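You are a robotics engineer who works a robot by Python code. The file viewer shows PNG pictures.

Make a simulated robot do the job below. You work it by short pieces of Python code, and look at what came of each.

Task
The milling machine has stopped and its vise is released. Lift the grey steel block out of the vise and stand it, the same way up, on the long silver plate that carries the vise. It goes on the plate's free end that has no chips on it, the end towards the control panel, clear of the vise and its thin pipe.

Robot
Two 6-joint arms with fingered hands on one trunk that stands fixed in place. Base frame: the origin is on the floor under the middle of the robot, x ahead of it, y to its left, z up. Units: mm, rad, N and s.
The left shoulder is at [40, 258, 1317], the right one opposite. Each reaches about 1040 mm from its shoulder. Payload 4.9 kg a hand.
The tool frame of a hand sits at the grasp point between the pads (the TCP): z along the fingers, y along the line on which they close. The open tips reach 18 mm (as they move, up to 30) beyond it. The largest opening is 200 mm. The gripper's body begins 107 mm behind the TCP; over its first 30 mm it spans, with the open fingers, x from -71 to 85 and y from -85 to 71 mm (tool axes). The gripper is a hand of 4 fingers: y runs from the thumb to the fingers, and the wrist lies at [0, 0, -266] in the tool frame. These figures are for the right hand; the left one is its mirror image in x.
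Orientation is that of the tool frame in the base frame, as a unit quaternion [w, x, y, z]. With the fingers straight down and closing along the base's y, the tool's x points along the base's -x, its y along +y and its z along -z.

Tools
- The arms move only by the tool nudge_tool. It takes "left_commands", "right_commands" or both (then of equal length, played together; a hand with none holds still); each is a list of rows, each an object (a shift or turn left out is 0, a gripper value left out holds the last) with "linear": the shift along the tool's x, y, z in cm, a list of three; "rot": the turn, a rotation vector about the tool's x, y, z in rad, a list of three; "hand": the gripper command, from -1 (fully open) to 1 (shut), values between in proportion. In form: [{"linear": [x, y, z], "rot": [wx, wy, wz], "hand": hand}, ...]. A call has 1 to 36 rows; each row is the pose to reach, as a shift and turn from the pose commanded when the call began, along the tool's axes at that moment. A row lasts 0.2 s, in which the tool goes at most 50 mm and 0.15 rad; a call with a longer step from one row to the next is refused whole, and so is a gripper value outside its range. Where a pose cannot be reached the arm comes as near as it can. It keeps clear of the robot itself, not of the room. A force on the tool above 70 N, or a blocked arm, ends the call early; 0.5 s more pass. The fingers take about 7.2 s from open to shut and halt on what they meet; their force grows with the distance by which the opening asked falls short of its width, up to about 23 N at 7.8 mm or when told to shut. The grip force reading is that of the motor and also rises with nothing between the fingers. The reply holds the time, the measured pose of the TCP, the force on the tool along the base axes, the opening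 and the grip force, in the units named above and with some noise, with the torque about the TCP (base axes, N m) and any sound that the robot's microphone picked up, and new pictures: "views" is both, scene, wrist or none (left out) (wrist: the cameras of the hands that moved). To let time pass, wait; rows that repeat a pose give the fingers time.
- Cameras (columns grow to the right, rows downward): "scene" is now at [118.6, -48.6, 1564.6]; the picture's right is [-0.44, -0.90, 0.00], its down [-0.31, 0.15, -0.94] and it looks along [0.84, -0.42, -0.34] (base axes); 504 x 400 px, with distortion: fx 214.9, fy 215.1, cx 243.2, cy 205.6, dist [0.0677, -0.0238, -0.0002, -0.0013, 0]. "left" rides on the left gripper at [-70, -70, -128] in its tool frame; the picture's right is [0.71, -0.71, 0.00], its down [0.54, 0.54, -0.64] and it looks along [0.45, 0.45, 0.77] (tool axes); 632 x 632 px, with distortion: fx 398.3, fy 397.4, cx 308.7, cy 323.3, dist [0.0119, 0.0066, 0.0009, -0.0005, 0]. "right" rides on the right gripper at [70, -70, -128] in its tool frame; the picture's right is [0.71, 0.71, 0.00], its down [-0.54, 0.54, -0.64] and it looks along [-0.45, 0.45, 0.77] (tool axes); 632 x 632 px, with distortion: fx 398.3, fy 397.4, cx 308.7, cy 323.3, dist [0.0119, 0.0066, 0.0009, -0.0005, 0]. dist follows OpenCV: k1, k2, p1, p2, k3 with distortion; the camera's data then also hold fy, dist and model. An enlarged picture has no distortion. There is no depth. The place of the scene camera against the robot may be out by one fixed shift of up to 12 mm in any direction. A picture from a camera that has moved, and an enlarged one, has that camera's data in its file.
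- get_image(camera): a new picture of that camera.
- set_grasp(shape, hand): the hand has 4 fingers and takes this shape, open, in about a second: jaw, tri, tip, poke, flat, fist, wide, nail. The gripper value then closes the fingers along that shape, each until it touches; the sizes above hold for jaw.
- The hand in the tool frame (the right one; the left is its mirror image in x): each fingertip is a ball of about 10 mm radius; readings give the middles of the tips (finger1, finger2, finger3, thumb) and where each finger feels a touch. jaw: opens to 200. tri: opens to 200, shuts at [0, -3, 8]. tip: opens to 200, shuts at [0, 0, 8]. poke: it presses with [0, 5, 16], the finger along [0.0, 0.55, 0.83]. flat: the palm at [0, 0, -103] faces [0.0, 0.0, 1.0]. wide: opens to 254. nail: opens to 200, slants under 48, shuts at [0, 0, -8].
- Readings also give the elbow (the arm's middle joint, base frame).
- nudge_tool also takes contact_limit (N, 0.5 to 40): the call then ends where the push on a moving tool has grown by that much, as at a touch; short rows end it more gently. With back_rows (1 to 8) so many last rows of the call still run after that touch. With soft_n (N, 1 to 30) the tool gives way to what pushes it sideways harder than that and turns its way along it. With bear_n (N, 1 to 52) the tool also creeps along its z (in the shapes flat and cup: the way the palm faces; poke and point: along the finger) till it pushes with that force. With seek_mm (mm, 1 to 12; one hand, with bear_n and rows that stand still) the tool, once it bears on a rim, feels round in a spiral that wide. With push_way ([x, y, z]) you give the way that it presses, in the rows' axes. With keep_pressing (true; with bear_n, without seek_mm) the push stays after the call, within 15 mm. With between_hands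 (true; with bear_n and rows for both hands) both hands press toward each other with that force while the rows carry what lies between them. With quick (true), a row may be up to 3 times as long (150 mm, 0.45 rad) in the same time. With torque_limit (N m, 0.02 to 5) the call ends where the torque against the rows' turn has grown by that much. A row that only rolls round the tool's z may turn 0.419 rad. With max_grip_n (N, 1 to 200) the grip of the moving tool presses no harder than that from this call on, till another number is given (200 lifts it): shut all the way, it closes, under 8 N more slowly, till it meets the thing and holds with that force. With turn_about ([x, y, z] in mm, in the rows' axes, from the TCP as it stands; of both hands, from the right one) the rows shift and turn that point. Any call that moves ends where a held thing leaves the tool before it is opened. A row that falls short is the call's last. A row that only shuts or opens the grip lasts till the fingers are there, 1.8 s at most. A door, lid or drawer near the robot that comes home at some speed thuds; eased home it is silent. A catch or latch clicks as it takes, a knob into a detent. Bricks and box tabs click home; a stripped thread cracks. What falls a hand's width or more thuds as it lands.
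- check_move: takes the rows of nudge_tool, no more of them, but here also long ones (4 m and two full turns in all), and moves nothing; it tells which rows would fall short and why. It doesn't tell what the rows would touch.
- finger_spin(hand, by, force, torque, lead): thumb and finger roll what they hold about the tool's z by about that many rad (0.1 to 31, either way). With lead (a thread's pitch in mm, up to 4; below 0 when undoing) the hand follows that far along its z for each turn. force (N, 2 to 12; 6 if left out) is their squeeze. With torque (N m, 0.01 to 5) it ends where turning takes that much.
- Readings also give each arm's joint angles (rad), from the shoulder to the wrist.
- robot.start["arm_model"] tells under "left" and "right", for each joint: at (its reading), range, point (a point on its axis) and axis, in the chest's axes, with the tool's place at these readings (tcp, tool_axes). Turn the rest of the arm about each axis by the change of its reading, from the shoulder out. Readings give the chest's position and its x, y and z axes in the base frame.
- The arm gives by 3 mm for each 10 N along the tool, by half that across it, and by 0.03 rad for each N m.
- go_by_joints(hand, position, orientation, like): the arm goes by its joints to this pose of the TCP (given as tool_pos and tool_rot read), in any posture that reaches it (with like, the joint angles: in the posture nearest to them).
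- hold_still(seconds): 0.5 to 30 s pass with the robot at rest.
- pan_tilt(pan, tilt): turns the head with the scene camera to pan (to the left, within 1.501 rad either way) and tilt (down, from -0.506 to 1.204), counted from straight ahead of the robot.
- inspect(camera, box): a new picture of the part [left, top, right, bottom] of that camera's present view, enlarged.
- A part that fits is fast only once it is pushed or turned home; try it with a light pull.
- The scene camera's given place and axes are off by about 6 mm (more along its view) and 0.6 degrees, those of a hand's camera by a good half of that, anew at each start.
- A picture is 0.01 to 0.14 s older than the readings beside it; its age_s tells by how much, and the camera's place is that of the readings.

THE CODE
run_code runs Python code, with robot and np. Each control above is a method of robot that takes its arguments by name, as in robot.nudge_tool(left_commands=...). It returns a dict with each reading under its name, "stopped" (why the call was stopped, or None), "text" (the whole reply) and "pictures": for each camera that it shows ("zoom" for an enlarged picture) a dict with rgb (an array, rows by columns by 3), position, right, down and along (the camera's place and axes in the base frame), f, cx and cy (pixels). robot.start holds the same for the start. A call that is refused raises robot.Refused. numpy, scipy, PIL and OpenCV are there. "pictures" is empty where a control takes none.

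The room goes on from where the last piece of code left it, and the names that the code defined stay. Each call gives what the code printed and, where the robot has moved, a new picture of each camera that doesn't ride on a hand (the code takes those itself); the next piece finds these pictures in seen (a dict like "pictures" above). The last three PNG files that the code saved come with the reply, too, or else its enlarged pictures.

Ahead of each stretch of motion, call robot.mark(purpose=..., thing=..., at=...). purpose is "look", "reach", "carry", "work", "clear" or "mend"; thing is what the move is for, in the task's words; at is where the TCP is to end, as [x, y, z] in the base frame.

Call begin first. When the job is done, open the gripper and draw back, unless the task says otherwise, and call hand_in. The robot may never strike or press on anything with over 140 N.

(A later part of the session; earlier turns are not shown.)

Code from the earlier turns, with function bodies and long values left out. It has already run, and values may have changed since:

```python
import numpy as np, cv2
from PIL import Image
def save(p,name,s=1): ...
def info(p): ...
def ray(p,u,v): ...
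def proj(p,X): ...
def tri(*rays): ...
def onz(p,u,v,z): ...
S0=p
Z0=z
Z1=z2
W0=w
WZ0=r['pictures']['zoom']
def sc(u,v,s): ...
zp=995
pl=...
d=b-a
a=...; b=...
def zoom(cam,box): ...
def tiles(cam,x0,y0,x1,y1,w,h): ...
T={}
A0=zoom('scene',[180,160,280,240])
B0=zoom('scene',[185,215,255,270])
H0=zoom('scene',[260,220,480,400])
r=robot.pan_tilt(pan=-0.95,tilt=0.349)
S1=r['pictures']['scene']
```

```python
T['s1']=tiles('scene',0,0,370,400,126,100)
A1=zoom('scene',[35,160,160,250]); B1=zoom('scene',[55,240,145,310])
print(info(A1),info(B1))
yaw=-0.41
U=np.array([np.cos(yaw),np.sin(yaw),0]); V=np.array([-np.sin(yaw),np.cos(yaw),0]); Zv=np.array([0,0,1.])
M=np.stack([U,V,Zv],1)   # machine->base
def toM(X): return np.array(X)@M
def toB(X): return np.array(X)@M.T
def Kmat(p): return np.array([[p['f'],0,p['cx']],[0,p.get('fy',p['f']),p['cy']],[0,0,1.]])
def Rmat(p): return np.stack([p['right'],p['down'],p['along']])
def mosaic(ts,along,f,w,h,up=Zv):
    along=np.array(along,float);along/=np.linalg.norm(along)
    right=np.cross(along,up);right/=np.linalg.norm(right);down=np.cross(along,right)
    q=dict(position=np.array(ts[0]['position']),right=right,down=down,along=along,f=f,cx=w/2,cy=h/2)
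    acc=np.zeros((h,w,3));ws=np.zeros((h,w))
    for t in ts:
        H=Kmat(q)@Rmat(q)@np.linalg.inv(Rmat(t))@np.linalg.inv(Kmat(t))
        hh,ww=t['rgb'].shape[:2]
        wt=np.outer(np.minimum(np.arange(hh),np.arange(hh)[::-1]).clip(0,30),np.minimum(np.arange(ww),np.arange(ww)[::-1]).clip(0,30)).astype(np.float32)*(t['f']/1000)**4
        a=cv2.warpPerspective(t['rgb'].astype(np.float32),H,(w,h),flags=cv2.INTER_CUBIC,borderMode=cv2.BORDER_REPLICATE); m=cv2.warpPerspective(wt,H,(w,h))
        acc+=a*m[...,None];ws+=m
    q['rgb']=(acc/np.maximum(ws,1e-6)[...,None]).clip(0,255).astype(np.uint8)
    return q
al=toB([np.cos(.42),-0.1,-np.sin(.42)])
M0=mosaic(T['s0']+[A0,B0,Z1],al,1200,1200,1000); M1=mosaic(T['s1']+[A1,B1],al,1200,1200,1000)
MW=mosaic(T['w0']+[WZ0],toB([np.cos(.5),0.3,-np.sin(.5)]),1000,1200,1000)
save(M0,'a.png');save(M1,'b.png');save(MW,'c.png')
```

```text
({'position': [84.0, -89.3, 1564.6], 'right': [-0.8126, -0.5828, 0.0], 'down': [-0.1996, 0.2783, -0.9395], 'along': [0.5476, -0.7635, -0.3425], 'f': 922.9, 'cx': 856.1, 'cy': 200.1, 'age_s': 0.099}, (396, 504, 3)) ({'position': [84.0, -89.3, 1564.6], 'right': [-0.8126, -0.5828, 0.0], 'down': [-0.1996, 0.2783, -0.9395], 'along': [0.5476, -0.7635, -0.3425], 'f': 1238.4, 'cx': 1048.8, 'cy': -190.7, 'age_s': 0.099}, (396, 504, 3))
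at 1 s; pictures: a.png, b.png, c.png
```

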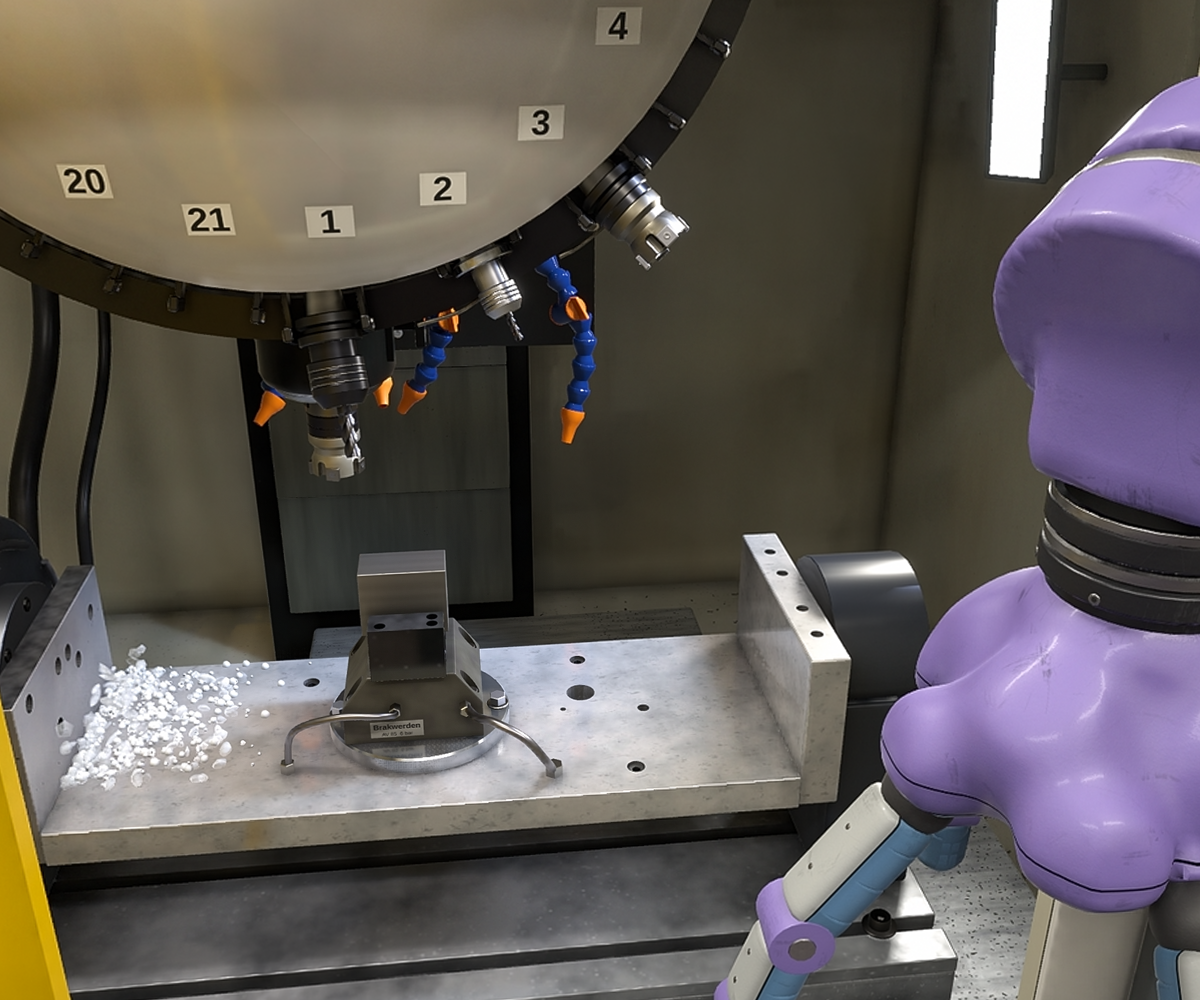

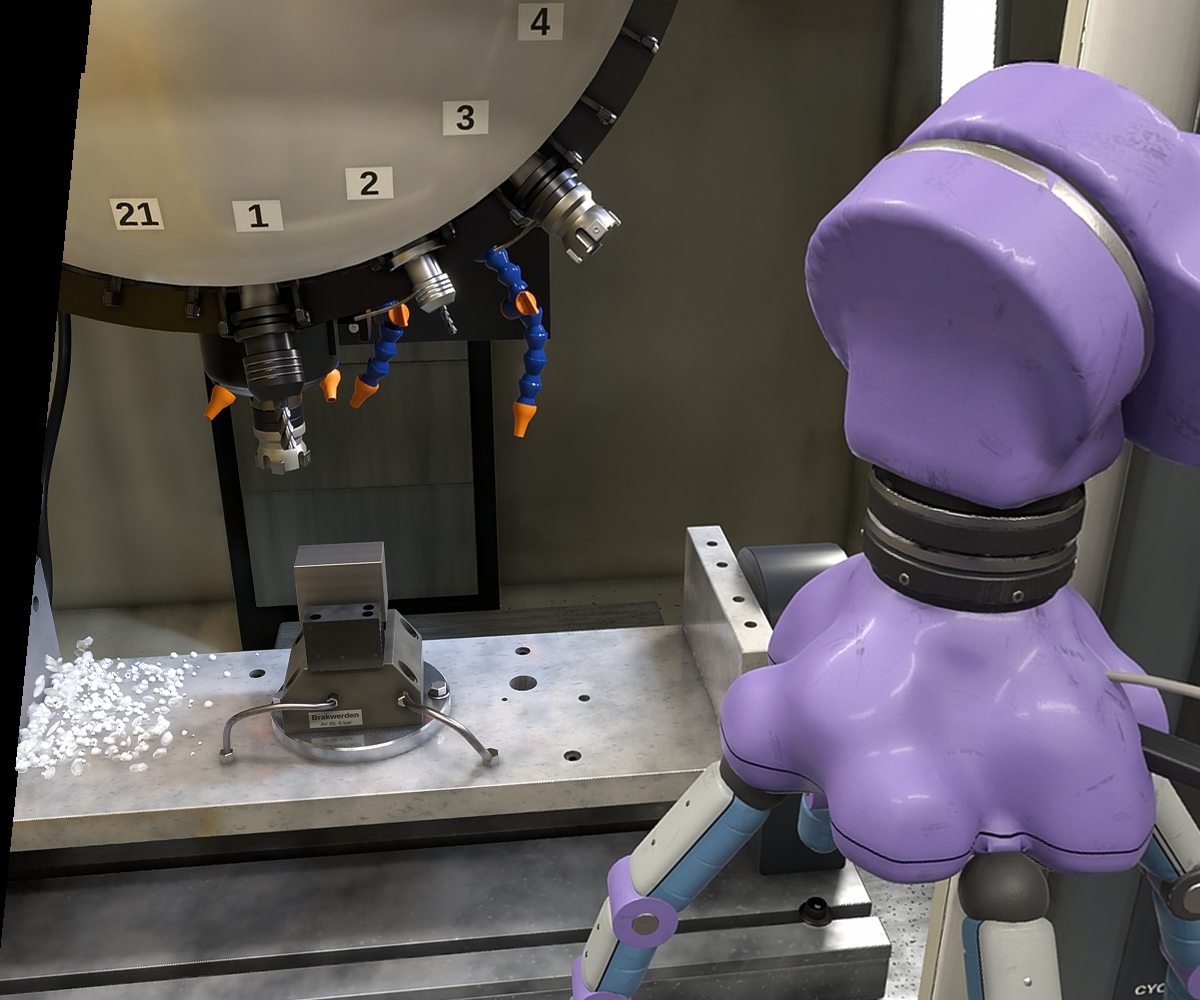

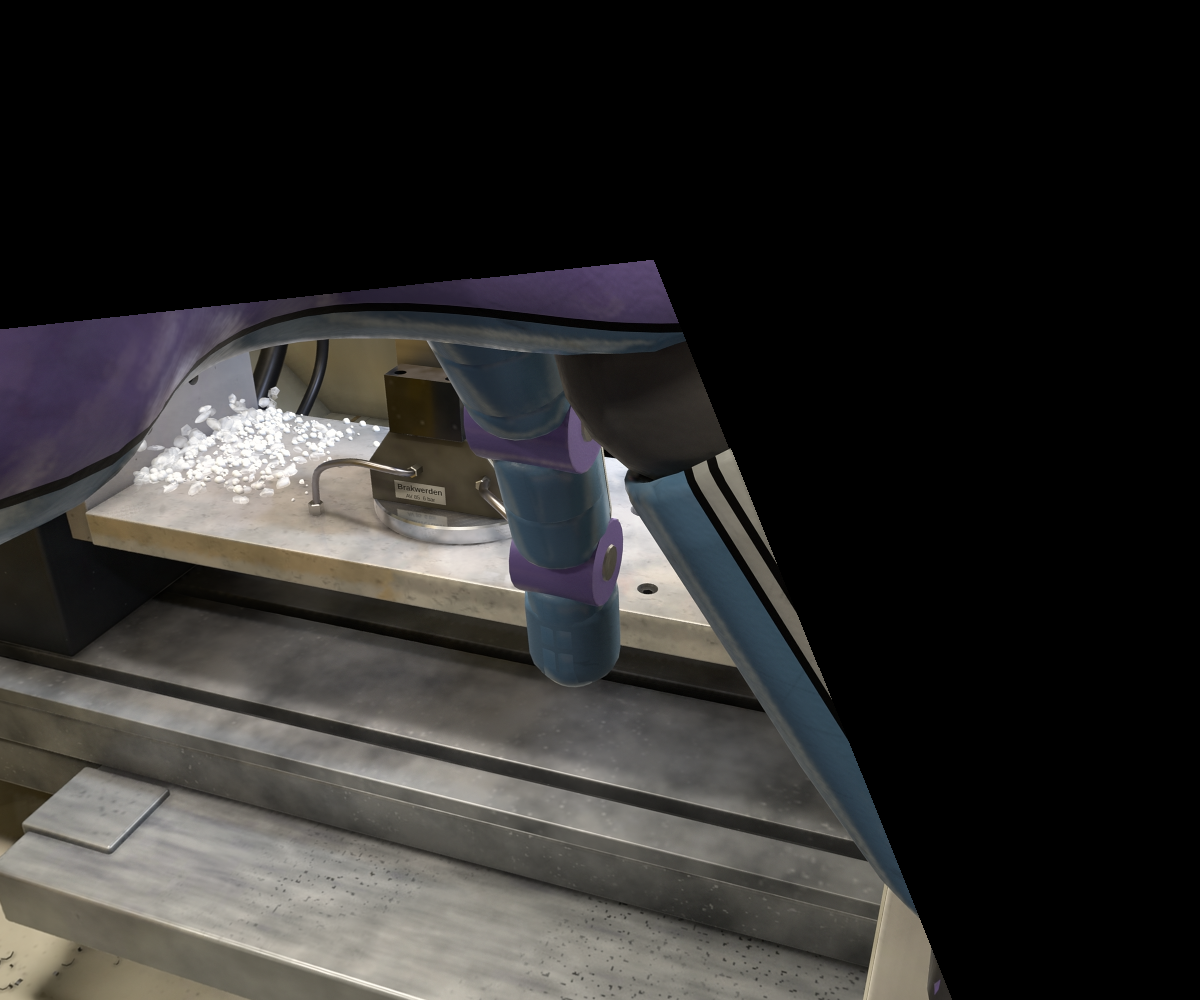

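```python
from scipy.spatial.transform import Rotation as Rot, Slerp
from scipy.optimize import least_squares
def gray(p): return cv2.cvtColor(p['rgb'],cv2.COLOR_RGB2GRAY)
def refine(pa,pb,a,b,win=15):
    q,st,err=cv2.calcOpticalFlowPyrLK(gray(pa),gray(pb),np.float32([[a]]),np.float32([[b]]),winSize=(win,win),maxLevel=0,flags=cv2.OPTFLOW_USE_INITIAL_FLOW,criteria=(3,50,0.001))
    q=q[0,0]
    return tuple(q) if np.linalg.norm(q-np.array(b))<2.5 else b
views={'s0':(M0,'scene',S0),'s1':(M1,'scene',S1),'w0':(MW,'right',W0),'S0':(S0,'scene',S0),'S1':(S1,'scene',S1),'W0':(W0,'right',W0)}
P01={'l1':((330,221),(257,215)),'l2':((443,188),(369,183)),'l3':((541,123),(465,117)),'l4':((618,26),(540,21)),'l21':((208,220),(136,214)),
'em1':((352,447),(288,440)),'col1':((338,376),(272,370)),'fm':((332,474),(277,467)),'t2':((519,336),(453,330)),'t3':((647,264),(577,258)),
'nzR':((567,439),(520,433)),'nzM':((403,410),(356,404)),'nzL':((259,421),(211,414)),'valve':((576,309),(525,304)),
'bFL':((357,574),(294,566)),'bFR':((446,571),(383,563)),'bBL':((360,553),(299,546)),'bBR':((445,550),(384,542)),
'h1':((577,659),(522,651)),'big':((580,692),(523,683)),'h2':((643,707),(584,698)),'h3':((635.5,766),(572,755)),'hL':((311,682),(257,673)),'h4':((563,708),(504,699)),
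'sp1':((770,551),(711,543)),'sp4':((817,634),(750,624)),'lab':((397,728.5),(335,718)),'nutL':((288,766),(226,757)),'nutR':((555,768),(490,757)),'jh':((379,626),(316,617)),'jh2':((432,624),(367,614)),
'screw':((1094,599),(904,578)),'dip':((803,949),(645,923)),'bolt':((877,917),(815,907))}
obs={}
for k,(a,b) in P01.items(): obs[k]={'s0':a,'s1':refine(M0,M1,a,b,31 if k in('big',) else 15)}
obs['h3']['w0']=(647,588.5); obs['lab']['w0']=(420,493); obs['nutL']['w0']=(316,507); obs['jh']['w0']=(401,372)
obs['pFL']={'s0':(43,835),'w0':(87,514)}; obs['pFLb']={'s0':(48,866),'w0':(93,543)}
obs['jTL']={'s0':(368,631),'w0':(385,374)}; obs['jBL']={'s0':(370,680),'w0':(388,432)}
obs['railR']={'W0':sc(264,222,1.6),'S0':sc(838,946,2.5),'S1':sc(592,889,2.5)}
obs['railL']={'W0':sc(744,597,1.6),'S0':sc(305,990,2.5)}
obs['panTL']={'S0':sc(1148,125,2.5),'S1':sc(670,168,2.5)}
obs['panTLb']={'S0':sc(1053,155,2.5),'S1':sc(620,185,2.5)}
obs['estop']={'S0':sc(1068,965,2.5),'S1':sc(745,818,2.5)}
obs['red']={'S0':sc(1072,793,2.5),'S1':sc(726,688,2.5)}
obs['mode']={'S0':sc(1103,610,2.5),'S1':sc(713,548,2.5)}
def corr(vw,cal):
    p,cam,base=vw
    Rb=Rmat(base).T
    dp,dr=cal[cam][:3],cal[cam][3:6]
    Rw=Rot.from_rotvec(Rb@dr).as_matrix()
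    q=dict(p); q['position']=p['position']+Rb@dp
    for k in('right','down','along'): q[k]=Rw@p[k]
    return q
def bundle(obs,levels=(),extra=None,verbose=True):
    names=list(obs); rays={k:{v:ray(views[v][0],*uv) for v,uv in obs[k].items()} for k in names}
    X0=np.array([tri(*rays[k].values())[0] for k in names])
    bases=[]; bi={}
    for v,(p,c,b) in views.items():
        ids=[i for i,bb in enumerate(bases) if bb is b]
        if not ids: bases.append(b); ids=[len(bases)-1]
        bi[v]=ids[0]
    nb=len(bases)
    def unpack(x): return {'scene':x[:6],'right':x[6:12]},x[12:12+6*nb].reshape(-1,6),dict(zip(names,x[12+6*nb:].reshape(-1,3)))
    def res(x,rep=False):
        cal,pv,X=unpack(x); out=[cal['scene'][:3]/[5,5,8],cal['scene'][3:]/0.008,cal['right'][:3]/[2.5,2.5,4],cal['right'][3:]/0.005,(pv/[.4,.4,.4,.0007,.0007,.0007]).ravel()]
        cc={}
        for v,(p,c,b) in views.items():
            Rb=Rmat(b).T; cc[v]=(Rb@cal[c][:3]+pv[bi[v],:3],Rot.from_rotvec(Rb@cal[c][3:]+pv[bi[v],3:]).as_matrix())
        rp={}
        for k in names:
            for v,(o,d) in rays[k].items():
                w=X[k]-o-cc[v][0]; e=np.cross(w/np.linalg.norm(w),cc[v][1]@d)*views[v][0]['f']/0.7
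                out.append(e); rp.setdefault(k,[]).append(round(float(np.linalg.norm(e)*0.7),1))
        for L in levels:
            zs=np.array([X[k][2] for k in L]); out.append((zs-zs.mean())/0.4)
        if extra: out.append(extra(X,cc))
        return rp if rep else np.concatenate(out)
    x0=np.concatenate([np.zeros(12+6*nb),X0.ravel()])
    xs=np.concatenate([np.tile([1,1,1,.001,.001,.001],2+nb),np.ones(X0.size)])
    s=least_squares(res,x0,x_scale=xs,loss='soft_l1',f_scale=2,max_nfev=40)
    cal,pv,X=unpack(s.x); rp=res(s.x,True)
    if verbose:
        for c in cal: print(c,cal[c][:3],np.degrees(cal[c][3:]).round(2).tolist())
        for k in names: print(k,toM(X[k]),rp[k])
    return cal,X
levels=[['h1','big','h2','h3','hL','h4','pFL'],['bFL','bFR','bBL','bBR'],['jh','jh2','jTL'],['sp1','sp4']]
cal,X=bundle(obs,levels)
print('TCP',toM([297.7,-338.3,1217.3]),'shoulder',toM([40,-258,1317]))
```

```text
scene [ 0.1  7.6 -3.7] [-0.09, 0.15, -0.22]
right [-0.9  0.7 -3. ] [-0.16, -0.06, -0.13]
l1 [ 921.9   89.9 1406.5] [0.0, 0.0]
l2 [ 920.5   16.1 1426.6] [0.1, 0.1]
l3 [ 924.2  -48.3 1466.2] [0.0, 0.0]
l4 [ 923.9  -97.5 1524.2] [0.0, 0.0]
l21 [ 919.4  166.3 1408.9] [0.1, 0.1]
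em1 [ 959.6   92.3 1234.3] [0.1, 0.1]
col1 [ 974.7   99.5 1284.4] [0.1, 0.1]
fm [1080.5  123.7 1163.5] [0.1, 0.1]
t2 [ 968.2  -32.8 1312.7] [0.0, 0.0]
t3 [ 962.7 -124.9 1364.5] [0.1, 0.1]
nzR [1252.5  -90.8 1121.1] [0.0, 0.0]
nzM [1274.4   72.4 1150.2] [0.0, 0.0]
nzL [1236.2  207.4 1157.8] [0.4, 0.4]
valve [1243.4  -99.6 1258. ] [0.2, 0.2]
bFL [ 932.1   93.8 1143.5] [0.2, 0.2]
bFR [ 930.3   27.  1143.4] [0.9, 0.9]
bBL [ 967.4   94.3 1143.5] [0.5, 0.5]
bBR [ 965.9   28.8 1143.5] [0.2, 0.2]
h1 [1028.6  -79.6  999.9] [0.1, 0.1]
big [975.9 -77.3 999.9] [0.1, 0.1]
h2 [ 948.1 -126.9  999.9] [0.1, 0.1]
h3 [ 869.5 -109.7  999.9] [0.0, 0.2, 0.2]
hL [1014.9  149.4  999.9] [0.0, 0.1]
h4 [953.6 -61.1 999.9] [0.1, 0.1]
sp1 [1024.8 -246.2 1099.6] [0.1, 0.1]
sp4 [ 883.6 -248.  1099.6] [0.0, 0.0]
lab [ 900.9   70.3 1025.4] [0.1, 0.2, 0.3]
nutL [ 889.5  152.5 1005.5] [0.1, 0.1, 0.0]
nutR [ 864.6  -47.7 1006.4] [0.1, 0.1]
jh [ 901.9   77.5 1115.6] [0.3, 0.3, 0.5]
jh2 [ 900.3   38.9 1115.7] [0.1, 0.1]
screw [ 391.3 -162.1 1402.7] [0.0, 0.0]
dip [ 400.8  -93.5 1276.2] [0.1, 0.1]
bolt [ 832.1 -301.2  866.3] [0.0, 0.0]
pFL [834.  314.5 999.8] [0.3, 0.4]
pFLb [832.6 315.2 974.5] [0.7, 0.7]
jTL [ 894.6   85.3 1115.8] [0.2, 0.3]
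jBL [ 893.5   86.8 1074.1] [0.8, 0.7]
railR [ 547.3 -290.2  859.4] [0.2, 0.3, 0.5]
railL [537.7 313.2 853.4] [0.1, 0.2]
panTL [ 482.8 -322.1 1658.2] [0.0, 0.0]
panTLb [ 545.  -317.9 1657.6] [0.0, 0.0]
estop [ 447.8 -445.1  986.5] [0.0, 0.0]
red [ 486.2 -434.  1152.6] [0.2, 0.2]
mode [ 452.1 -365.9 1359.1] [0.7, 0.6]
TCP [ 407.9 -191.6 1217.3] shoulder [ 139.5 -220.7 1317. ]
at 1 s; pictures: none, as the robot has not moved
```

```python
am=robot.start['arm_model']['right']
AT=np.array(am['at']); PT=np.array(am['point']); AX=np.array(am['axis']); RG=np.array(am['range'])
CH=np.array([0.2,0.1,1316.0])
def fk(q):
    R=np.eye(3); t=np.zeros(3); pts=[]; axs=[]
    for i in range(7):
        pts.append(R@PT[i]+t+CH); axs.append(R@AX[i])
        if i==2: continue
        Ri=Rot.from_rotvec(AX[i]/np.linalg.norm(AX[i])*(q[i]-AT[i])).as_matrix()
        t=t+R@(PT[i]-Ri@PT[i]); R=R@Ri
    return R@np.array(am['tcp'])+t+CH, R@np.array(am['tool_axes']).T, np.array(pts), np.array(axs)
IDX=[0,1,3,4,5,6]
def ik(p,Rt,q0):
    def f(x):
        q=np.zeros(7);q[IDX]=x; a,b,_,_=fk(q)
        return np.concatenate([a-p,300*Rot.from_matrix(b@Rt.T).as_rotvec()])
    s=least_squares(f,np.clip(np.array(q0)[IDX],RG[IDX,0]+1e-4,RG[IDX,1]-1e-4),bounds=(RG[IDX,0],RG[IDX,1]))
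    q=np.zeros(7);q[IDX]=s.x; return q,np.linalg.norm(s.fun)
def allik(p,Rt,n=40):
    rng=np.random.default_rng(0); out=[]
    for i in range(n):
        q,e=ik(p,Rt,rng.uniform(RG[:,0],RG[:,1]))
        if e<0.5 and not any(np.abs(q-o).max()<0.02 for o in out): out.append(q)
    return out
def Rtool(th,yw=0,roll=0):
    z=np.array([np.cos(th),0,-np.sin(th)]); y=np.array([0,1.,0]); x=np.cross(y,z)
    return M@Rot.from_euler('z',yw).as_matrix()@Rot.from_euler('x',roll).as_matrix()@np.stack([x,y,z],1)
def quat(Rm): q=Rot.from_matrix(Rm).as_quat(); return [float(q[3]),float(q[0]),float(q[1]),float(q[2])]
def Rq(q): return Rot.from_quat([q[1],q[2],q[3],q[0]]).as_matrix()
q0=np.array(r['right_joint angles']); print(fk(q0)[0],toM(fk(q0)[2]))
th=np.radians(40)
for nm,pm in {'pre':(720,20,1170),'grasp':(943,61,1133),'place':(899,-140,1060)}.items():
    print(nm)
    for q in allik(toB(pm),Rtool(th)):
        pts=toM(fk(q)[2]); print('  ',q.round(2).tolist(),'elbow',pts[3],'p5',pts[4],'wr',pts[5])
```

```text
[ 297.8 -338.  1217.5] [[ 109.3 -150.5 1316. ]
 [ 139.7 -220.6 1316. ]
 [ 171.3 -325.6 1338.7]
 [ 271.4 -559.  1407.8]
 [ 333.  -448.5 1443.4]
 [ 408.  -191.6 1483.2]
 [ 408.  -191.5 1428.2]]
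pre
   [0.52, -0.35, 0.0, 2.08, 1.8, 2.07, 0.93] elbow [ 274.2  -24.4 1026.6] p5 [ 366.     3.2 1116.5] wr [ 516.4   20.1 1340.7]
   [0.52, -0.35, 0.0, 2.08, 0.06, -2.07, -0.81] elbow [ 274.1  -24.2 1026.7] p5 [ 365.9    3.4 1116.6] wr [ 516.4   20.1 1340.8]
grasp
   [0.9, -0.04, 0.0, 1.26, 2.31, 1.6, 1.45] elbow [ 421.3  -83.4 1110.6] p5 [ 534.2  -31.6 1153.9] wr [ 739.4   61.  1303.7]
   [0.9, -0.04, 0.0, 1.26, 0.12, -1.6, -0.73] elbow [ 421.3  -83.3 1110.6] p5 [ 534.1  -31.4 1153.9] wr [ 739.4   61.1 1303.8]
place
   [0.51, 0.41, 0.0, 1.66, 2.74, 1.62, 1.47] elbow [ 378.  -279.9 1033.1] p5 [ 493.9 -238.6 1079.6] wr [ 695.4 -140.  1230.7]
   [0.51, 0.41, 0.0, 1.66, 0.57, -1.62, -0.7] elbow [ 378.  -279.7 1033.1] p5 [ 493.9 -238.4 1079.6] wr [ 695.4 -139.9 1230.8]
at 1 s; pictures: none, as the robot has not moved
```

```python
C={v:corr(views[v],cal) for v in views}
def onu(p,uv,u):
    o,d=ray(p,*uv); o,d=toM(o),toM(d); return o+d*(u-o[0])/d[0]
print('door edge',[onu(C['S0'],sc(*uv,2.5),u) for uv in[(412,947),(330,420)] for u in(570,600)])
print('frame R',[onu(C['S0'],sc(*uv,2.5),u) for uv in[(818,920),(925,340)] for u in(549,575)],[onu(C['S1'],sc(*uv,2.5),u) for uv in[(572,850),(558,200)] for u in(549,575)])
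print('handle',[onu(C['S0'],sc(*uv,2.5),u) for uv,u in[((303,562),565),((352,822),565),((248,620),500),((312,890),500)]])
print('disc rim',[onu(C['s0'],uv,u) for uv,u in[((300,292),935),((500,237),935),((620,145),935),((220,337),990),((440,322),990)]])
boxes={'wallR':([547,-900,0],[580,-268,2200]),'panel':([478,-700,930],[547,-316,1660]),'knobs':([445,-680,960],[480,-345,1380]),
'door':([560,215,0],[605,900,2200]),'wallL':([535,295,0],[580,900,2200]),'handle':([485,240,1020],[565,280,1370]),'sill':([535,-900,0],[590,900,885]),
'plate':([834,-260,975],[1066,340,1000]),'sideR':([834,-260,975],[1066,-234,1100]),'sideL':([834,314,975],[1066,340,1100]),'table':([740,-400,0],[1200,450,885]),
'vise':([893,3,1000],[1005,117,1048]),'vise2':([893,24,1000],[1005,97,1074]),'jawF':([893,33,1074],[930,87,1116]),'jawB':([968,33,1074],[1005,87,1116]),
'head':([1010,-120,1250],[1400,300,1900])}
caps={'em1':([957,91,1232],[970,97,1268],7),'col1':([973,98.5,1280],[985,104,1325],22),'t2':([967,-33,1313],[972,-26,1330],4),'col2':([975,-21,1340],[985,-3,1375],15),
't3':([968,-122,1382],[990,-75,1430],24),'fm':([1100,124,1180],[1100,124,1300],28),'pipeR':([890,20,1040],[865,-48,1015],10),'pipeL':([885,70,1040],[889,152,1030],8)}
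def sdf(P):
    out={}
    for k,(a,b) in boxes.items():
        a,b=np.array(a),np.array(b); d=np.abs(P-(a+b)/2)-(b-a)/2
        out[k]=np.linalg.norm(np.maximum(d,0),axis=1)+np.minimum(d.max(1),0)
    for k,(a,b,rr) in caps.items():
        a,b=np.array(a,float),np.array(b,float); t=np.clip((P-a)@(b-a)/((b-a)@(b-a)),0,1)
        out[k]=np.linalg.norm(P-a-t[:,None]*(b-a),axis=1)-rr
    d=np.stack([np.hypot(P[:,1]-124,P[:,2]-1660)-318,np.abs(P[:,0]-960)-42],1); out['disc']=np.linalg.norm(np.maximum(d,0),axis=1)+np.minimum(d.max(1),0)
    d=np.stack([np.hypot(P[:,0]-949,P[:,1]-60)-80,np.abs(P[:,2]-1007)-7],1); out['vbase']=np.linalg.norm(np.maximum(d,0),axis=1)+np.minimum(d.max(1),0)
    return out
def seg(a,b,rr,n,name): return [(np.array(a,float)+(np.array(b,float)-np.array(a,float))*t,rr,name) for t in np.linspace(0,1,n)]
def handsph(shape='jaw',w=200):
    s=seg([0,0,-266],[0,0,-215],48,3,'wrist')+seg([0,0,-210],[0,0,-160],36,3,'flange')
    for a in np.arange(8)*np.pi/4: s+=[(np.array([46*np.cos(a),46*np.sin(a),-130]),30,'palm')]
    s+=seg([45,-45,-135],[76,-76,-137],22,3,'cam')
    for nm,d in {'f1':(1,0),'f2':(0,1),'f3':(-1,0),'th':(0,-1)}.items():
        d=np.array([*d,0.]); e=np.array([0,0,1.])
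        if shape=='tip' and nm in('f1','f3'): tip=146*d-14*e; mid=102*d-72*e
        else: tip=(w/2+10)*d+8*e; mid=((w/2+10+50)/2+(22 if w<150 else 8))*d-58*e
        s+=seg(50*d-118*e,mid,14,7,nm)+seg(mid,tip,13,8,nm)[:-1]+[(tip,10,nm)]
    return s
def clearance(p,R,q=None,shape='jaw',w=200):
    s=[(p+R@a,rr,n) for a,rr,n in handsph(shape,w)]
    if q is not None:
        _,_,pts,axs=fk(q)
        s+=seg(pts[1],pts[3],58,7,'upper')+[(pts[3],75,'elbow')]+seg(pts[3],pts[4],55,4,'fore1')+seg(pts[4],pts[5],42,8,'fore2')+[(pts[5],65,'wr')]
    P=toM(np.array([a for a,_,_ in s])); rr=np.array([b for _,b,_ in s])
    out={}
    for k,d in sdf(P).items():
        i=np.argmin(d-rr); out[k]=(round(float((d-rr)[i])),s[i][2])
    return out
def worst(cl,n=5):
    o={}
    for i,c in enumerate(cl):
        for k,(d,nm) in c.items():
            if k not in o or d<o[k][0]: o[k]=(d,nm,i)
    return sorted(o.items(),key=lambda t:t[1][0])[:n]
def jpath(qa,qb,n=21):
    Q=[qa+(qb-qa)*t for t in np.linspace(0,1,n)]; F=[fk(q) for q in Q]; P=np.array([f[0] for f in F])
    a,b=P[0],P[-1]; t=np.clip((P-a)@(b-a)/((b-a)@(b-a)),0,1)
    dev=np.linalg.norm(P-a-t[:,None]*(b-a),axis=1).max(); sink=min(a[2],b[2])-P[:,2].min()
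    return dev,sink,worst([clearance(f[0],f[1],q) for f,q in zip(F,Q)],3),toM(P)
for pm in [(720,20,1170),(650,-40,1170),(600,-80,1150),(760,0,1170)]:
  for flip in (0,1):
    Rt=Rtool(th)@Rot.from_euler('z',np.pi*flip).as_matrix()
    for q in allik(toB(pm),Rt,16):
        dev,sink,w_,P=jpath(q0,q); print(pm,flip,q.round(2).tolist(),round(dev),round(sink),w_,P[[5,10,15]].round().tolist())
```

```text
door edge [array([570. , 207.2, 860.5]), array([600. , 220.9, 813.8]), array([ 570. ,  203.9, 1478.2]), array([ 600. ,  217.3, 1472.8])]
frame R [array([ 549. , -262.4,  902.9]), array([ 575. , -278.6,  863. ]), array([ 549. , -259.7, 1540.6]), array([ 575. , -275.6, 1539.5])] [array([ 549. , -261.1,  942.8]), array([ 575. , -273.8,  906.5]), array([ 549. , -263.1, 1642.6]), array([ 575. , -276. , 1647.5])]
handle [array([ 565. ,  244.5, 1356.4]), array([ 565. ,  246. , 1059.9]), array([ 500. ,  256.5, 1339.1]), array([ 500. ,  256.5, 1054.5])]
disc rim [array([ 935. ,  115.4, 1356.8]), array([ 935. ,  -20.1, 1391.3]), array([ 935. , -100.9, 1450.5]), array([ 990. ,  182.9, 1311.4]), array([ 990. ,   24.2, 1318.4])]
(720, 20, 1170) 0 [0.52, -0.35, 0.0, 2.08, 1.8, 2.07, 0.93] 327 0 [('knobs', (-51, 'fore1', 8)), ('panel', (-46, 'f1', 13)), ('wallR', (-29, 'f1', 14))] [[225.0, -124.0, 1355.0], [312.0, -300.0, 1511.0], [613.0, -339.0, 1365.0]]
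(720, 20, 1170) 0 [0.52, -0.35, 0.0, 2.08, 0.06, -2.07, -0.81] 426 0 [('knobs', (-51, 'fore1', 8)), ('panel', (-28, 'fore1', 10)), ('wallR', (30, 'fore2', 9))] [[445.0, 56.0, 1367.0], [564.0, -7.0, 1609.0], [773.0, -124.0, 1460.0]]
(720, 20, 1170) 1 [0.52, -0.34, 0.0, 2.08, 1.8, 2.07, -2.21] 328 0 [('knobs', (-51, 'fore1', 8)), ('panel', (-40, 'th', 13)), ('wallR', (-29, 'f3', 13))] [[225.0, -124.0, 1356.0], [312.0, -300.0, 1511.0], [613.0, -339.0, 1365.0]]
(720, 20, 1170) 1 [0.52, -0.35, 0.0, 2.08, 0.06, -2.07, 2.33] 426 0 [('knobs', (-51, 'fore1', 8)), ('panel', (-28, 'fore1', 10)), ('wallR', (30, 'fore2', 9))] [[445.0, 56.0, 1367.0], [564.0, -7.0, 1609.0], [773.0, -124.0, 1460.0]]
(650, -40, 1170) 0 [0.38, -0.39, 0.0, 2.36, 1.71, 2.19, 0.72] 320 0 [('panel', (-36, 'f1', 14)), ('knobs', (-34, 'fore1', 8)), ('wallR', (-29, 'f1', 16))] [[201.0, -134.0, 1336.0], [270.0, -308.0, 1481.0], [545.0, -352.0, 1344.0]]
(650, -40, 1170) 0 [0.38, -0.39, 0.0, 2.35, 0.11, -2.19, -0.88] 424 0 [('knobs', (-34, 'fore1', 8)), ('panel', (-3, 'fore1', 9)), ('wallR', (61, 'f3', 14))] [[409.0, 67.0, 1352.0], [503.0, 1.0, 1601.0], [703.0, -138.0, 1459.0]]
(650, -40, 1170) 1 [0.38, -0.39, 0.0, 2.35, 0.11, -2.19, 2.26] 424 0 [('knobs', (-34, 'fore1', 8)), ('panel', (-3, 'fore1', 9)), ('wallR', (52, 'f2', 14))] [[409.0, 67.0, 1352.0], [503.0, 1.0, 1601.0], [703.0, -138.0, 1459.0]]
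(650, -40, 1170) 1 [0.38, -0.38, 0.0, 2.36, 1.71, 2.19, -2.42] 321 0 [('panel', (-37, 'f2', 16)), ('knobs', (-34, 'fore1', 8)), ('wallR', (-28, 'f3', 14))] [[201.0, -134.0, 1336.0], [270.0, -308.0, 1481.0], [545.0, -352.0, 1344.0]]
(760, 0, 1170) 0 [0.57, -0.15, 0.0, 2.0, 1.95, 2.12, 1.0] 351 0 [('knobs', (-61, 'fore1', 9)), ('wallR', (-40, 'palm', 13)), ('panel', (-39, 'fore1', 11))] [[229.0, -130.0, 1367.0], [325.0, -312.0, 1533.0], [643.0, -360.0, 1387.0]]
(760, 0, 1170) 0 [0.57, -0.15, 0.0, 2.0, 0.26, -2.12, -0.68] 435 0 [('knobs', (-61, 'fore1', 9)), ('panel', (-39, 'fore1', 11)), ('wallR', (15, 'fore2', 10))] [[452.0, 50.0, 1376.0], [585.0, -19.0, 1619.0], [803.0, -135.0, 1465.0]]
(760, 0, 1170) 1 [0.57, -0.15, 0.0, 2.0, 1.95, 2.12, -2.14] 352 0 [('knobs', (-61, 'fore1', 9)), ('panel', (-43, 'f2', 13)), ('wallR', (-39, 'palm', 13))] [[228.0, -130.0, 1367.0], [325.0, -313.0, 1534.0], [643.0, -360.0, 1387.0]]
(760, 0, 1170) 1 [0.57, -0.15, 0.0, 2.0, 0.27, -2.12, 2.46] 435 0 [('knobs', (-61, 'fore1', 9)), ('panel', (-39, 'fore1', 11)), ('wallR', (15, 'fore2', 10))] [[452.0, 50.0, 1376.0], [585.0, -18.0, 1619.0], [803.0, -135.0, 1465.0]]
at 1 s; pictures: none, as the robot has not moved
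```

```python
import time
boxes['wallR']=([547,-900,0],[580,-260,2200]); boxes['door']=([560,203,0],[605,900,2200])
qpre,e=ik(toB((790,10,1150)),Rtool(th),[0.5,-0.2,0,2,0.1,-2,-0.8]); print(qpre.round(2).tolist(),e,toM(fk(qpre)[2][3]))
def ev(qm,n=11):
    Q=[q0+(qm-q0)*t for t in np.linspace(0,1,n)]; F=[fk(q) for q in Q]; P=np.array([f[0] for f in F])
    a,b=P[0],P[-1]; t=np.clip((P-a)@(b-a)/((b-a)@(b-a)),0,1)
    dev=np.linalg.norm(P-a-t[:,None]*(b-a),axis=1).max(); sink=min(a[2],b[2])-P[:,2].min()
    L=np.linalg.norm(np.diff(P,axis=0),axis=1).sum()+np.linalg.norm(fk(qpre)[0]-b)
    ang=sum(Rot.from_matrix(F[i][1].T@F[i+1][1]).magnitude() for i in range(n-1))+Rot.from_matrix(F[-1][1].T@Rtool(th)).magnitude()
    return dev,sink,L,ang,Q,F
def cost(x):
    qm=np.zeros(7);qm[IDX]=x
    dev,sink,L,ang,Q,F=ev(qm)
    cl=min(min(v[0] for v in clearance(f[0],f[1],q).values()) for f,q in list(zip(F,Q))[2::2])
    pen=np.maximum(RG[:,0]+0.1-qm,0)[IDX].sum()+np.maximum(qm-RG[:,1]+0.08,0)[IDX].sum()+max(0,qm[5]+0.55)+max(0,0.08-qm[1])+max(0,qm[1]-0.9)
    return L+100*ang+10*max(0,dev-165)+10*max(0,sink-25)+15*max(0,55-cl)+3000*pen
from scipy.optimize import minimize
t0=time.time()
for x0 in ([-0.4,0.3,2.3,-0.5,-0.7,0],[-0.2,0.4,2.4,0.2,-1.2,-0.5]):
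    s=minimize(cost,x0,method='Nelder-Mead',options=dict(maxfev=450,initial_simplex=np.vstack([x0,np.array(x0)+0.25*np.eye(6)])))
    qm=np.zeros(7);qm[IDX]=s.x; dev,sink,w_,P=jpath(q0,qm)
    print(round(s.fun),qm.round(2).tolist(),round(dev),round(sink),ev(qm)[2:4],w_,P[::4].round().tolist(),'axes',(M.T@fk(qm)[1]).T.round(2).tolist(),time.time()-t0)
```

```text
[0.59, -0.12, 0.0, 1.9, 0.24, -2.01, -0.69] 4.2183482279528204e-13 [ 335.1  -86.2 1026. ]
1987 [-0.87, 0.84, 0.0, 2.42, -2.06, -0.55, 1.14] 93 11 (np.float64(704.6714847786275), 3.821266599284906) [('knobs', (-7, 'fore2', 6)), ('panel', (16, 'fore2', 7)), ('wallR', (56, 'th', 3))] [[408.0, -191.0, 1217.0], [470.0, -90.0, 1143.0], [492.0, 5.0, 1099.0], [500.0, 55.0, 1088.0], [505.0, 40.0, 1093.0], [489.0, -34.0, 1099.0]] axes [[0.27, 0.09, -0.96], [-0.7, 0.7, -0.13], [0.66, 0.71, 0.25]] 3.1880037784576416
2106 [-1.05, 0.9, 0.0, 2.48, -1.5, -0.56, 0.97] 143 0 (np.float64(809.8948909890667), 3.487651460807595) [('knobs', (-3, 'fore2', 6)), ('panel', (21, 'fore2', 6)), ('wallR', (59, 'f3', 0))] [[408.0, -191.0, 1217.0], [433.0, -87.0, 1132.0], [424.0, 10.0, 1082.0], [427.0, 60.0, 1066.0], [455.0, 36.0, 1049.0], [470.0, -67.0, 1015.0]] axes [[-0.2, 0.17, -0.97], [-0.6, 0.75, 0.25], [0.77, 0.63, -0.05]] 6.366200923919678
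at 1 s; pictures: none, as the robot has not moved
```

```python
al2=toB([0.55,-0.62,-0.5])
N0=mosaic(T['s0'],al2,750,1000,1000); N1=mosaic(T['s1'],al2,750,1000,1000)
views['n0']=(N0,'scene',S0); views['n1']=(N1,'scene',S1)
def overlay(p,sph,name,s=1):
    im=cv2.resize(p['rgb'],None,fx=s,fy=s,interpolation=cv2.INTER_CUBIC).copy()
    for a,rr,n in sph:
        d=(a-p['position'])@p['along']
        if d<30: continue
        uv=(proj(p,a)[0]+0.5)*s-0.5
        if np.abs(uv).max()<5000: cv2.circle(im,(int(round(uv[0])),int(round(uv[1]))),int(rr*p['f']*s/d),(0,255,0),1)
    Image.fromarray(im).save(name)
pp,RR,pts,axs=fk(q0)
sp=[(pp+RR@a,rr,n) for a,rr,n in handsph()]+seg(pts[3],pts[4],50,3,'')+seg(pts[4],pts[5],28,6,'')
save(N0,'a.png'); overlay(corr(views['n1'],cal),sp,'b.png')
```

```text
at 1 s; pictures: a.png, b.png
```

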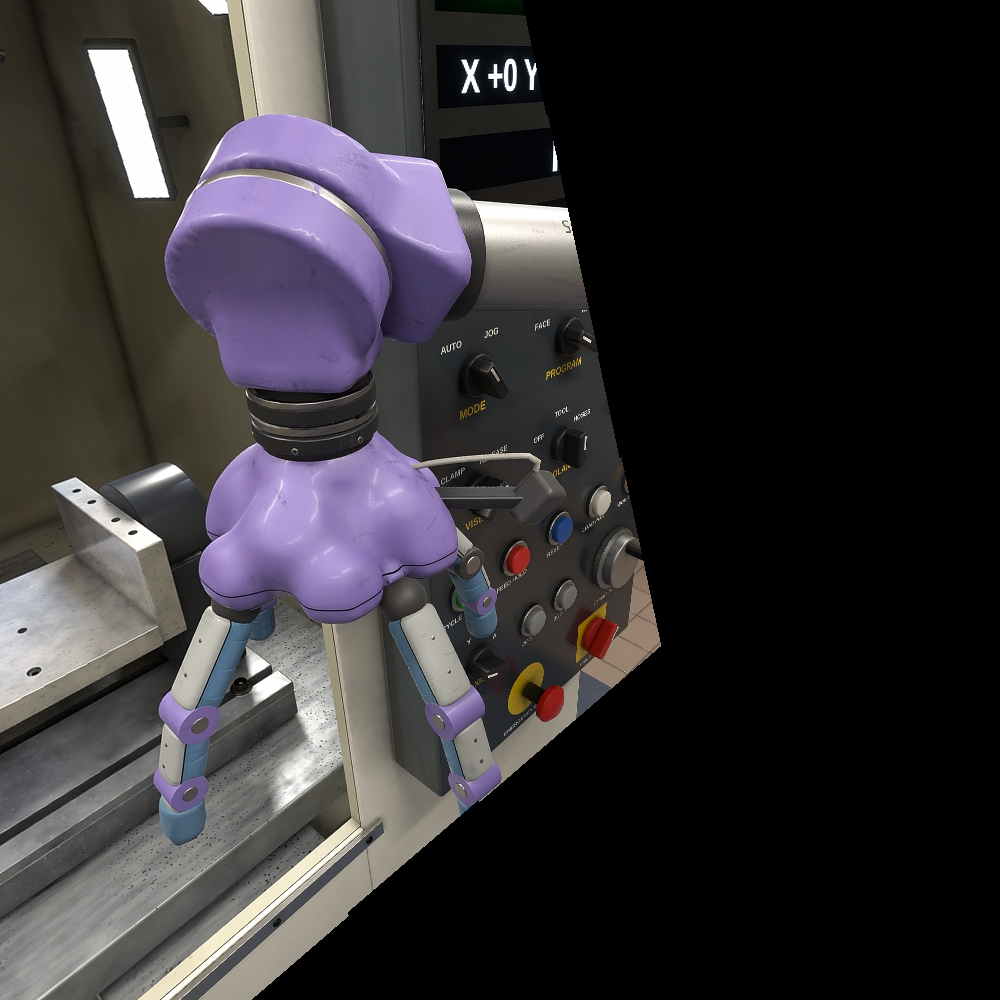

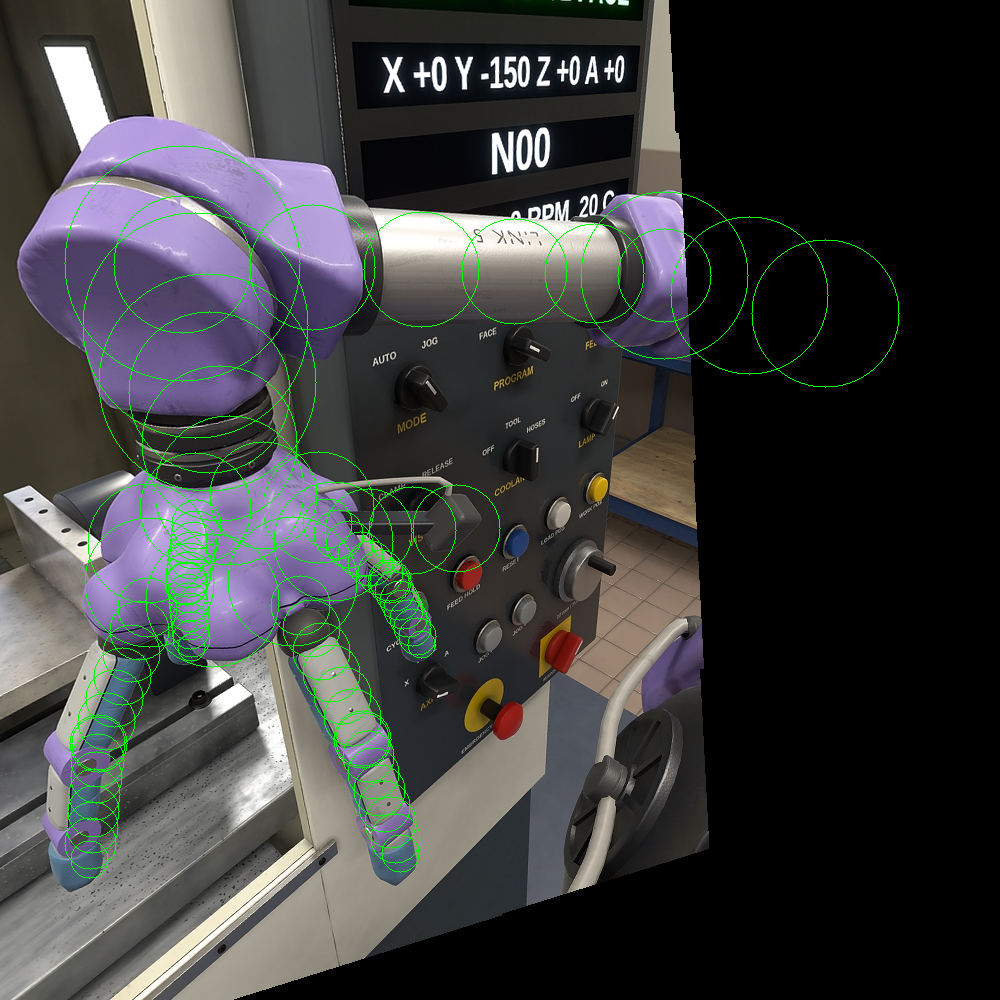

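```python
for k in('estop','red','mode'): obs.pop(k)
PN={'MODEtxt':((472,410),(412,423)),'modeknob':((496,376),(433,387)),'PROG':((563,368),(513,379)),'red':((518,558),(469,574)),'estop':((551,703),(509,720)),'axisknob':((493,675),(442,694)),
'Xtxt':((470,77),(392,75)),'coolknob':((584,447),(537,458)),'panBL':((442,797),(398,817)),'railscr':((370,839),(321,859)),'jog':((535,621),(490,637))}
for k,(a,b) in PN.items():
    if k=='panBL': continue
    obs[k]={'n0':a,'n1':refine(N0,N1,a,b,15 if 'knob' in k or 'txt' in k else 31)}
obs['tip2']={'n0':(182,823),'n1':(77,869)}
tip2=np.array([297.7,-338.3,1217.3])+Rq([0,.2225,.975,0])@np.array([0.4,109.1,8.3])
cal,X=bundle(obs,levels,extra=lambda X,cc:(X['tip2']-tip2)/2.0,verbose=False)
for c in cal: print(c,cal[c][:3],np.degrees(cal[c][3:]).round(2).tolist())
for k in list(PN)+['tip2','bFL','bFR','bBL','bBR','em1','col1','h3','jh','pFL']:
    if k in X: print(k,toM(X[k]))
print(toM(tip2))
```

```text
scene [ 1.3  6.7 -3.9] [-0.12, 0.51, -0.15]
right [-1.4 -0.3 -6.7] [-0.13, -0.13, 0.07]
MODEtxt [ 477.3 -375.2 1327.6]
modeknob [ 449.  -370.1 1363.7]
PROG [ 471.4 -480.1 1332.5]
red [ 464.7 -418.  1175.3]
estop [ 446.1 -454.3  981.2]
axisknob [ 448.2 -366.3 1083.2]
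Xtxt [ 473.7 -374.  1545.7]
coolknob [ 450.9 -489.  1262.5]
railscr [ 537.8 -276.4  862. ]
jog [ 465.6 -447.2 1084.5]
tip2 [ 411.9  -78.6 1208.9]
bFL [ 926.6   86.2 1146.6]
bFR [ 924.5   20.  1146.5]
bBL [ 961.6   86.5 1146.6]
bBR [ 959.8   21.6 1146.6]
em1 [ 954.5   84.7 1236.5]
col1 [ 970.1   92.  1286.1]
h3 [ 862.  -115.4 1005.1]
jh [ 895.7   70.2 1119.3]
pFL [ 828.8  305.2 1005. ]
[ 411.7  -82.6 1209. ]
at 1 s; pictures: none, as the robot has not moved
```

```python
boxes['panel']=([473,-700,930],[547,-315,1660]); boxes['knobs']=([446,-680,1050],[480,-352,1380]); boxes['estop']=([440,-680,955],[480,-430,1010]); boxes['crank']=([415,-680,1010],[480,-560,1130])
def armsph(q):
    _,_,pts,axs=fk(q); d=(pts[5]-pts[4])
    return seg(pts[1],pts[3],55,7,'upper')+[(pts[3],72,'elbow')]+seg(pts[3],pts[4],50,4,'fore1')+seg(pts[4],pts[5],30,12,'fore2')+[(pts[4]+0.85*d,45,'fore3'),(pts[5]+0.04*d,62,'wr')]
def clearance(p,R,q=None,shape='jaw',w=200):
    s=[(p+R@a,rr,n) for a,rr,n in handsph(shape,w)]
    if q is not None: s+=armsph(q)
    P=toM(np.array([a for a,_,_ in s])); rr=np.array([b for _,b,_ in s])
    out={}
    for k,d in sdf(P).items():
        i=np.argmin(d-rr); out[k]=(round(float((d-rr)[i]),1),s[i][2])
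    return out
print(worst([clearance(*fk(q0)[:2],q0)]))
def cost(x,sg=-1):
    qm=np.zeros(7);qm[IDX]=x
    dev,sink,L,ang,Q,F=ev(qm)
    cl=min(min(v[0] for v in clearance(f[0],f[1],q).values()) for f,q in list(zip(F,Q))[1:])
    pen=np.maximum(RG[:,0]+0.1-qm,0)[IDX].sum()+np.maximum(qm-RG[:,1]+0.07,0)[IDX].sum()+max(0,0.5-sg*qm[5])+max(0,0.0-qm[1])+max(0,qm[1]-0.9)
    return L+100*ang+10*max(0,dev-170)+10*max(0,sink-30)+25*max(0,35-cl)+3000*pen
t0=time.time(); rng=np.random.default_rng(1); sols=[]
for x0 in ([-0.4,0.1,2.44,-0.5,-0.7,0],[0.5,0.1,2.44,-1.5,-1.5,0.5],[-0.9,0.1,2.44,-2,-0.7,1],[0.2,0.1,2.44,-2.5,-2,-0.5],[0.9,0.1,2.44,-0.5,-2.5,-0.5]):
    s=minimize(cost,x0,method='Nelder-Mead',options=dict(maxfev=600,initial_simplex=np.vstack([x0,np.array(x0)+0.25*np.diag([1,1,-.2,1,1,1])])))
    qm=np.zeros(7);qm[IDX]=s.x; dev,sink,w_,P=jpath(q0,qm); sols.append(qm)
    print(round(s.fun),qm.round(2).tolist(),round(dev),round(sink),np.round(ev(qm)[2:4],1),w_,P[::4].round().tolist(),'axes',(M.T@fk(qm)[1]).T.round(2).tolist(),round(time.time()-t0))
```

```text
[('knobs', (55.4, 'th', 0)), ('panel', (58.2, 'th', 0)), ('wallR', (59.3, 'f3', 0)), ('estop', (230.1, 'th', 0)), ('crank', (240.8, 'elbow', 0))]
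1798 [-0.7, 0.9, 0.0, 2.45, -1.25, -0.5, 0.81] 161 0 [714.4   3.8] [('knobs', (7.2, 'fore2', 7)), ('panel', (24.1, 'fore2', 7)), ('wallR', (59.3, 'f3', 0))] [[408.0, -191.0, 1217.0], [432.0, -81.0, 1156.0], [434.0, 22.0, 1137.0], [457.0, 77.0, 1149.0], [512.0, 58.0, 1152.0], [561.0, -40.0, 1113.0]] axes [[-0.04, 0.28, -0.96], [-0.63, 0.74, 0.24], [0.78, 0.61, 0.15]] 8
1987 [-0.26, 0.9, 0.0, 2.44, -1.31, -0.5, 0.44] 170 33 [780.3   4.8] [('knobs', (6.0, 'fore2', 9)), ('panel', (23.2, 'fore2', 10)), ('crank', (51.1, 'elbow', 13))] [[408.0, -191.0, 1217.0], [447.0, -77.0, 1185.0], [463.0, 31.0, 1203.0], [490.0, 88.0, 1260.0], [542.0, 69.0, 1316.0], [599.0, -23.0, 1329.0]] axes [[0.6, 0.12, -0.79], [-0.5, 0.82, -0.26], [0.62, 0.55, 0.55]] 15
1809 [-0.91, 0.23, 0.0, 2.44, -2.76, -0.5, 1.67] 139 11 [784.1   3.7] [('knobs', (7.1, 'fore2', 5)), ('panel', (24.6, 'fore2', 5)), ('crank', (55.0, 'elbow', 8))] [[408.0, -191.0, 1217.0], [488.0, -72.0, 1138.0], [520.0, 29.0, 1103.0], [534.0, 60.0, 1102.0], [527.0, 14.0, 1107.0], [473.0, -65.0, 1111.0]] axes [[0.27, 0.26, -0.93], [-0.53, 0.84, 0.09], [0.8, 0.47, 0.37]] 23
1978 [-0.83, 0.9, 0.0, 2.44, -1.8, -0.5, -0.65] 96 0 [694.6   5.9] [('knobs', (6.8, 'fore2', 7)), ('panel', (23.4, 'fore2', 7)), ('wallR', (56.0, 'th', 3))] [[408.0, -191.0, 1217.0], [456.0, -90.0, 1145.0], [469.0, 6.0, 1103.0], [478.0, 60.0, 1095.0], [497.0, 48.0, 1099.0], [505.0, -30.0, 1095.0]] axes [[0.7, -0.71, 0.13], [0.22, 0.04, -0.97], [0.68, 0.71, 0.19]] 29
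3550 [-1.04, 0.2, 0.0, 2.44, 0.55, -0.5, -1.11] 267 0 [1401.4    5.1] [('knobs', (7.3, 'fore2', 5)), ('sill', (8.5, 'th', 18)), ('panel', (24.6, 'fore2', 5))] [[408.0, -191.0, 1217.0], [326.0, -43.0, 1179.0], [309.0, 54.0, 1246.0], [425.0, 63.0, 1250.0], [506.0, 3.0, 1075.0], [390.0, -57.0, 855.0]] axes [[-0.74, 0.21, -0.63], [-0.23, 0.81, 0.54], [0.63, 0.55, -0.55]] 37
at 1 s; pictures: none, as the robot has not moved
```

```python
def armclear(q):
    s=armsph(q); P=toM(np.array([a for a,_,_ in s])); rr=np.array([b for _,b,_ in s])
    return min((d-rr).min() for d in sdf(P).values())
q1s=np.arange(-1.1,1.6,0.2)
for q4 in (2.5,2.4):
    print('q4',q4); print('     ',' '.join('%5.1f'%a for a in q1s))
    for q2 in np.arange(2.5,-0.4,-0.2):
        print('%5.1f'%q2,' '.join('%5.0f'%armclear(np.array([a,q2,0,q4,0,0,0])) for a in q1s))
```

```text
q4 2.5
       -1.1  -0.9  -0.7  -0.5  -0.3  -0.1   0.1   0.3   0.5   0.7   0.9   1.1   1.3   1.5
  2.5   -70   -61   -27     9    33    69    99   114   120   131   155   191   236   278
  2.3   -66   -47   -24     1    26    56    75    97   108   120   143   178   224   275
  2.1   -62   -36   -25   -17    10    37    58    77    94   111   132   166   211   262
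  1.9   -19   -12    -4    -4     3    17    34    60    81    99   122   155   192   202
  1.7    34    34    24    16    13    14    20    34    55    79   103   112   121   129
  1.5    94    78    58    41    27    18    15    17    23    34    48    51    55    60
  1.3   141   117    86    60    41    26    14     5     2     4     1    -4    -5    -2
  1.1   157   129   108    82    59    40    17    -1   -14   -21   -39   -50   -56   -55
  0.9   169   140   117   104    82    59    26    -2   -23   -42   -68   -85   -83   -81
  0.7   181   151   128   117   109    79    41    15   -13   -53   -64   -81   -85   -84
  0.5   194   163   140   128   125   108    74    52     5   -20   -31   -19   -33   -37
  0.3   207   176   152   140   137   127   120    95    57    38    34    20    16    16
  0.1   219   188   165   153   149   140   136   136   120   110    96    90    89    90
 -0.1   230   199   177   166   161   152   149   149   152   159   166   164   164   164
 -0.3   240   209   189   179   172   164   161   161   164   172   179   170   157   153
q4 2.4
       -1.1  -0.9  -0.7  -0.5  -0.3  -0.1   0.1   0.3   0.5   0.7   0.9   1.1   1.3   1.5
  2.5   -70   -61   -27    -3    22    59    81    93   102   113   141   184   238   278
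  2.3   -66   -47   -30   -10    14    36    55    75    85    97   124   166   220   278
  2.1   -62   -38   -38   -29    -3    20    34    53    67    83   108   149   202   261
  1.9   -19   -12   -15   -15    -9    -1    19    36    53    71    94   132   184   202
  1.7    34    28    14     4    -5    -7    -2    18    39    57    83   112   121   129
  1.5    94    70    42    19     6    -4    -7    -2    12    24    46    51    55    60
  1.3   125    90    65    39    19     4    -4    -7   -10    -7     1    -4    -5    -2
  1.1   141   103    80    61    38    19     4   -13   -26   -32   -39   -50   -56   -55
  0.9   158   119    92    80    63    42    15   -14   -35   -43   -68   -85   -83   -81
  0.7   177   135   108    97    89    70    30     4   -13   -53   -64   -81   -85   -84
  0.5   196   153   125   113   104    95    65    42     5   -20   -31   -19   -33   -37
  0.3   213   170   142   130   121   112   110    88    57    38    34    20    16    16
  0.1   228   187   160   149   139   130   128   127   120   110    96    90    89    90
 -0.1   242   203   178   168   156   149   146   146   147   150   160   164   164   164
 -0.3   254   218   195   186   174   167   165   165   165   169   178   170   157   153
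at 1 s; pictures: none, as the robot has not moved
```

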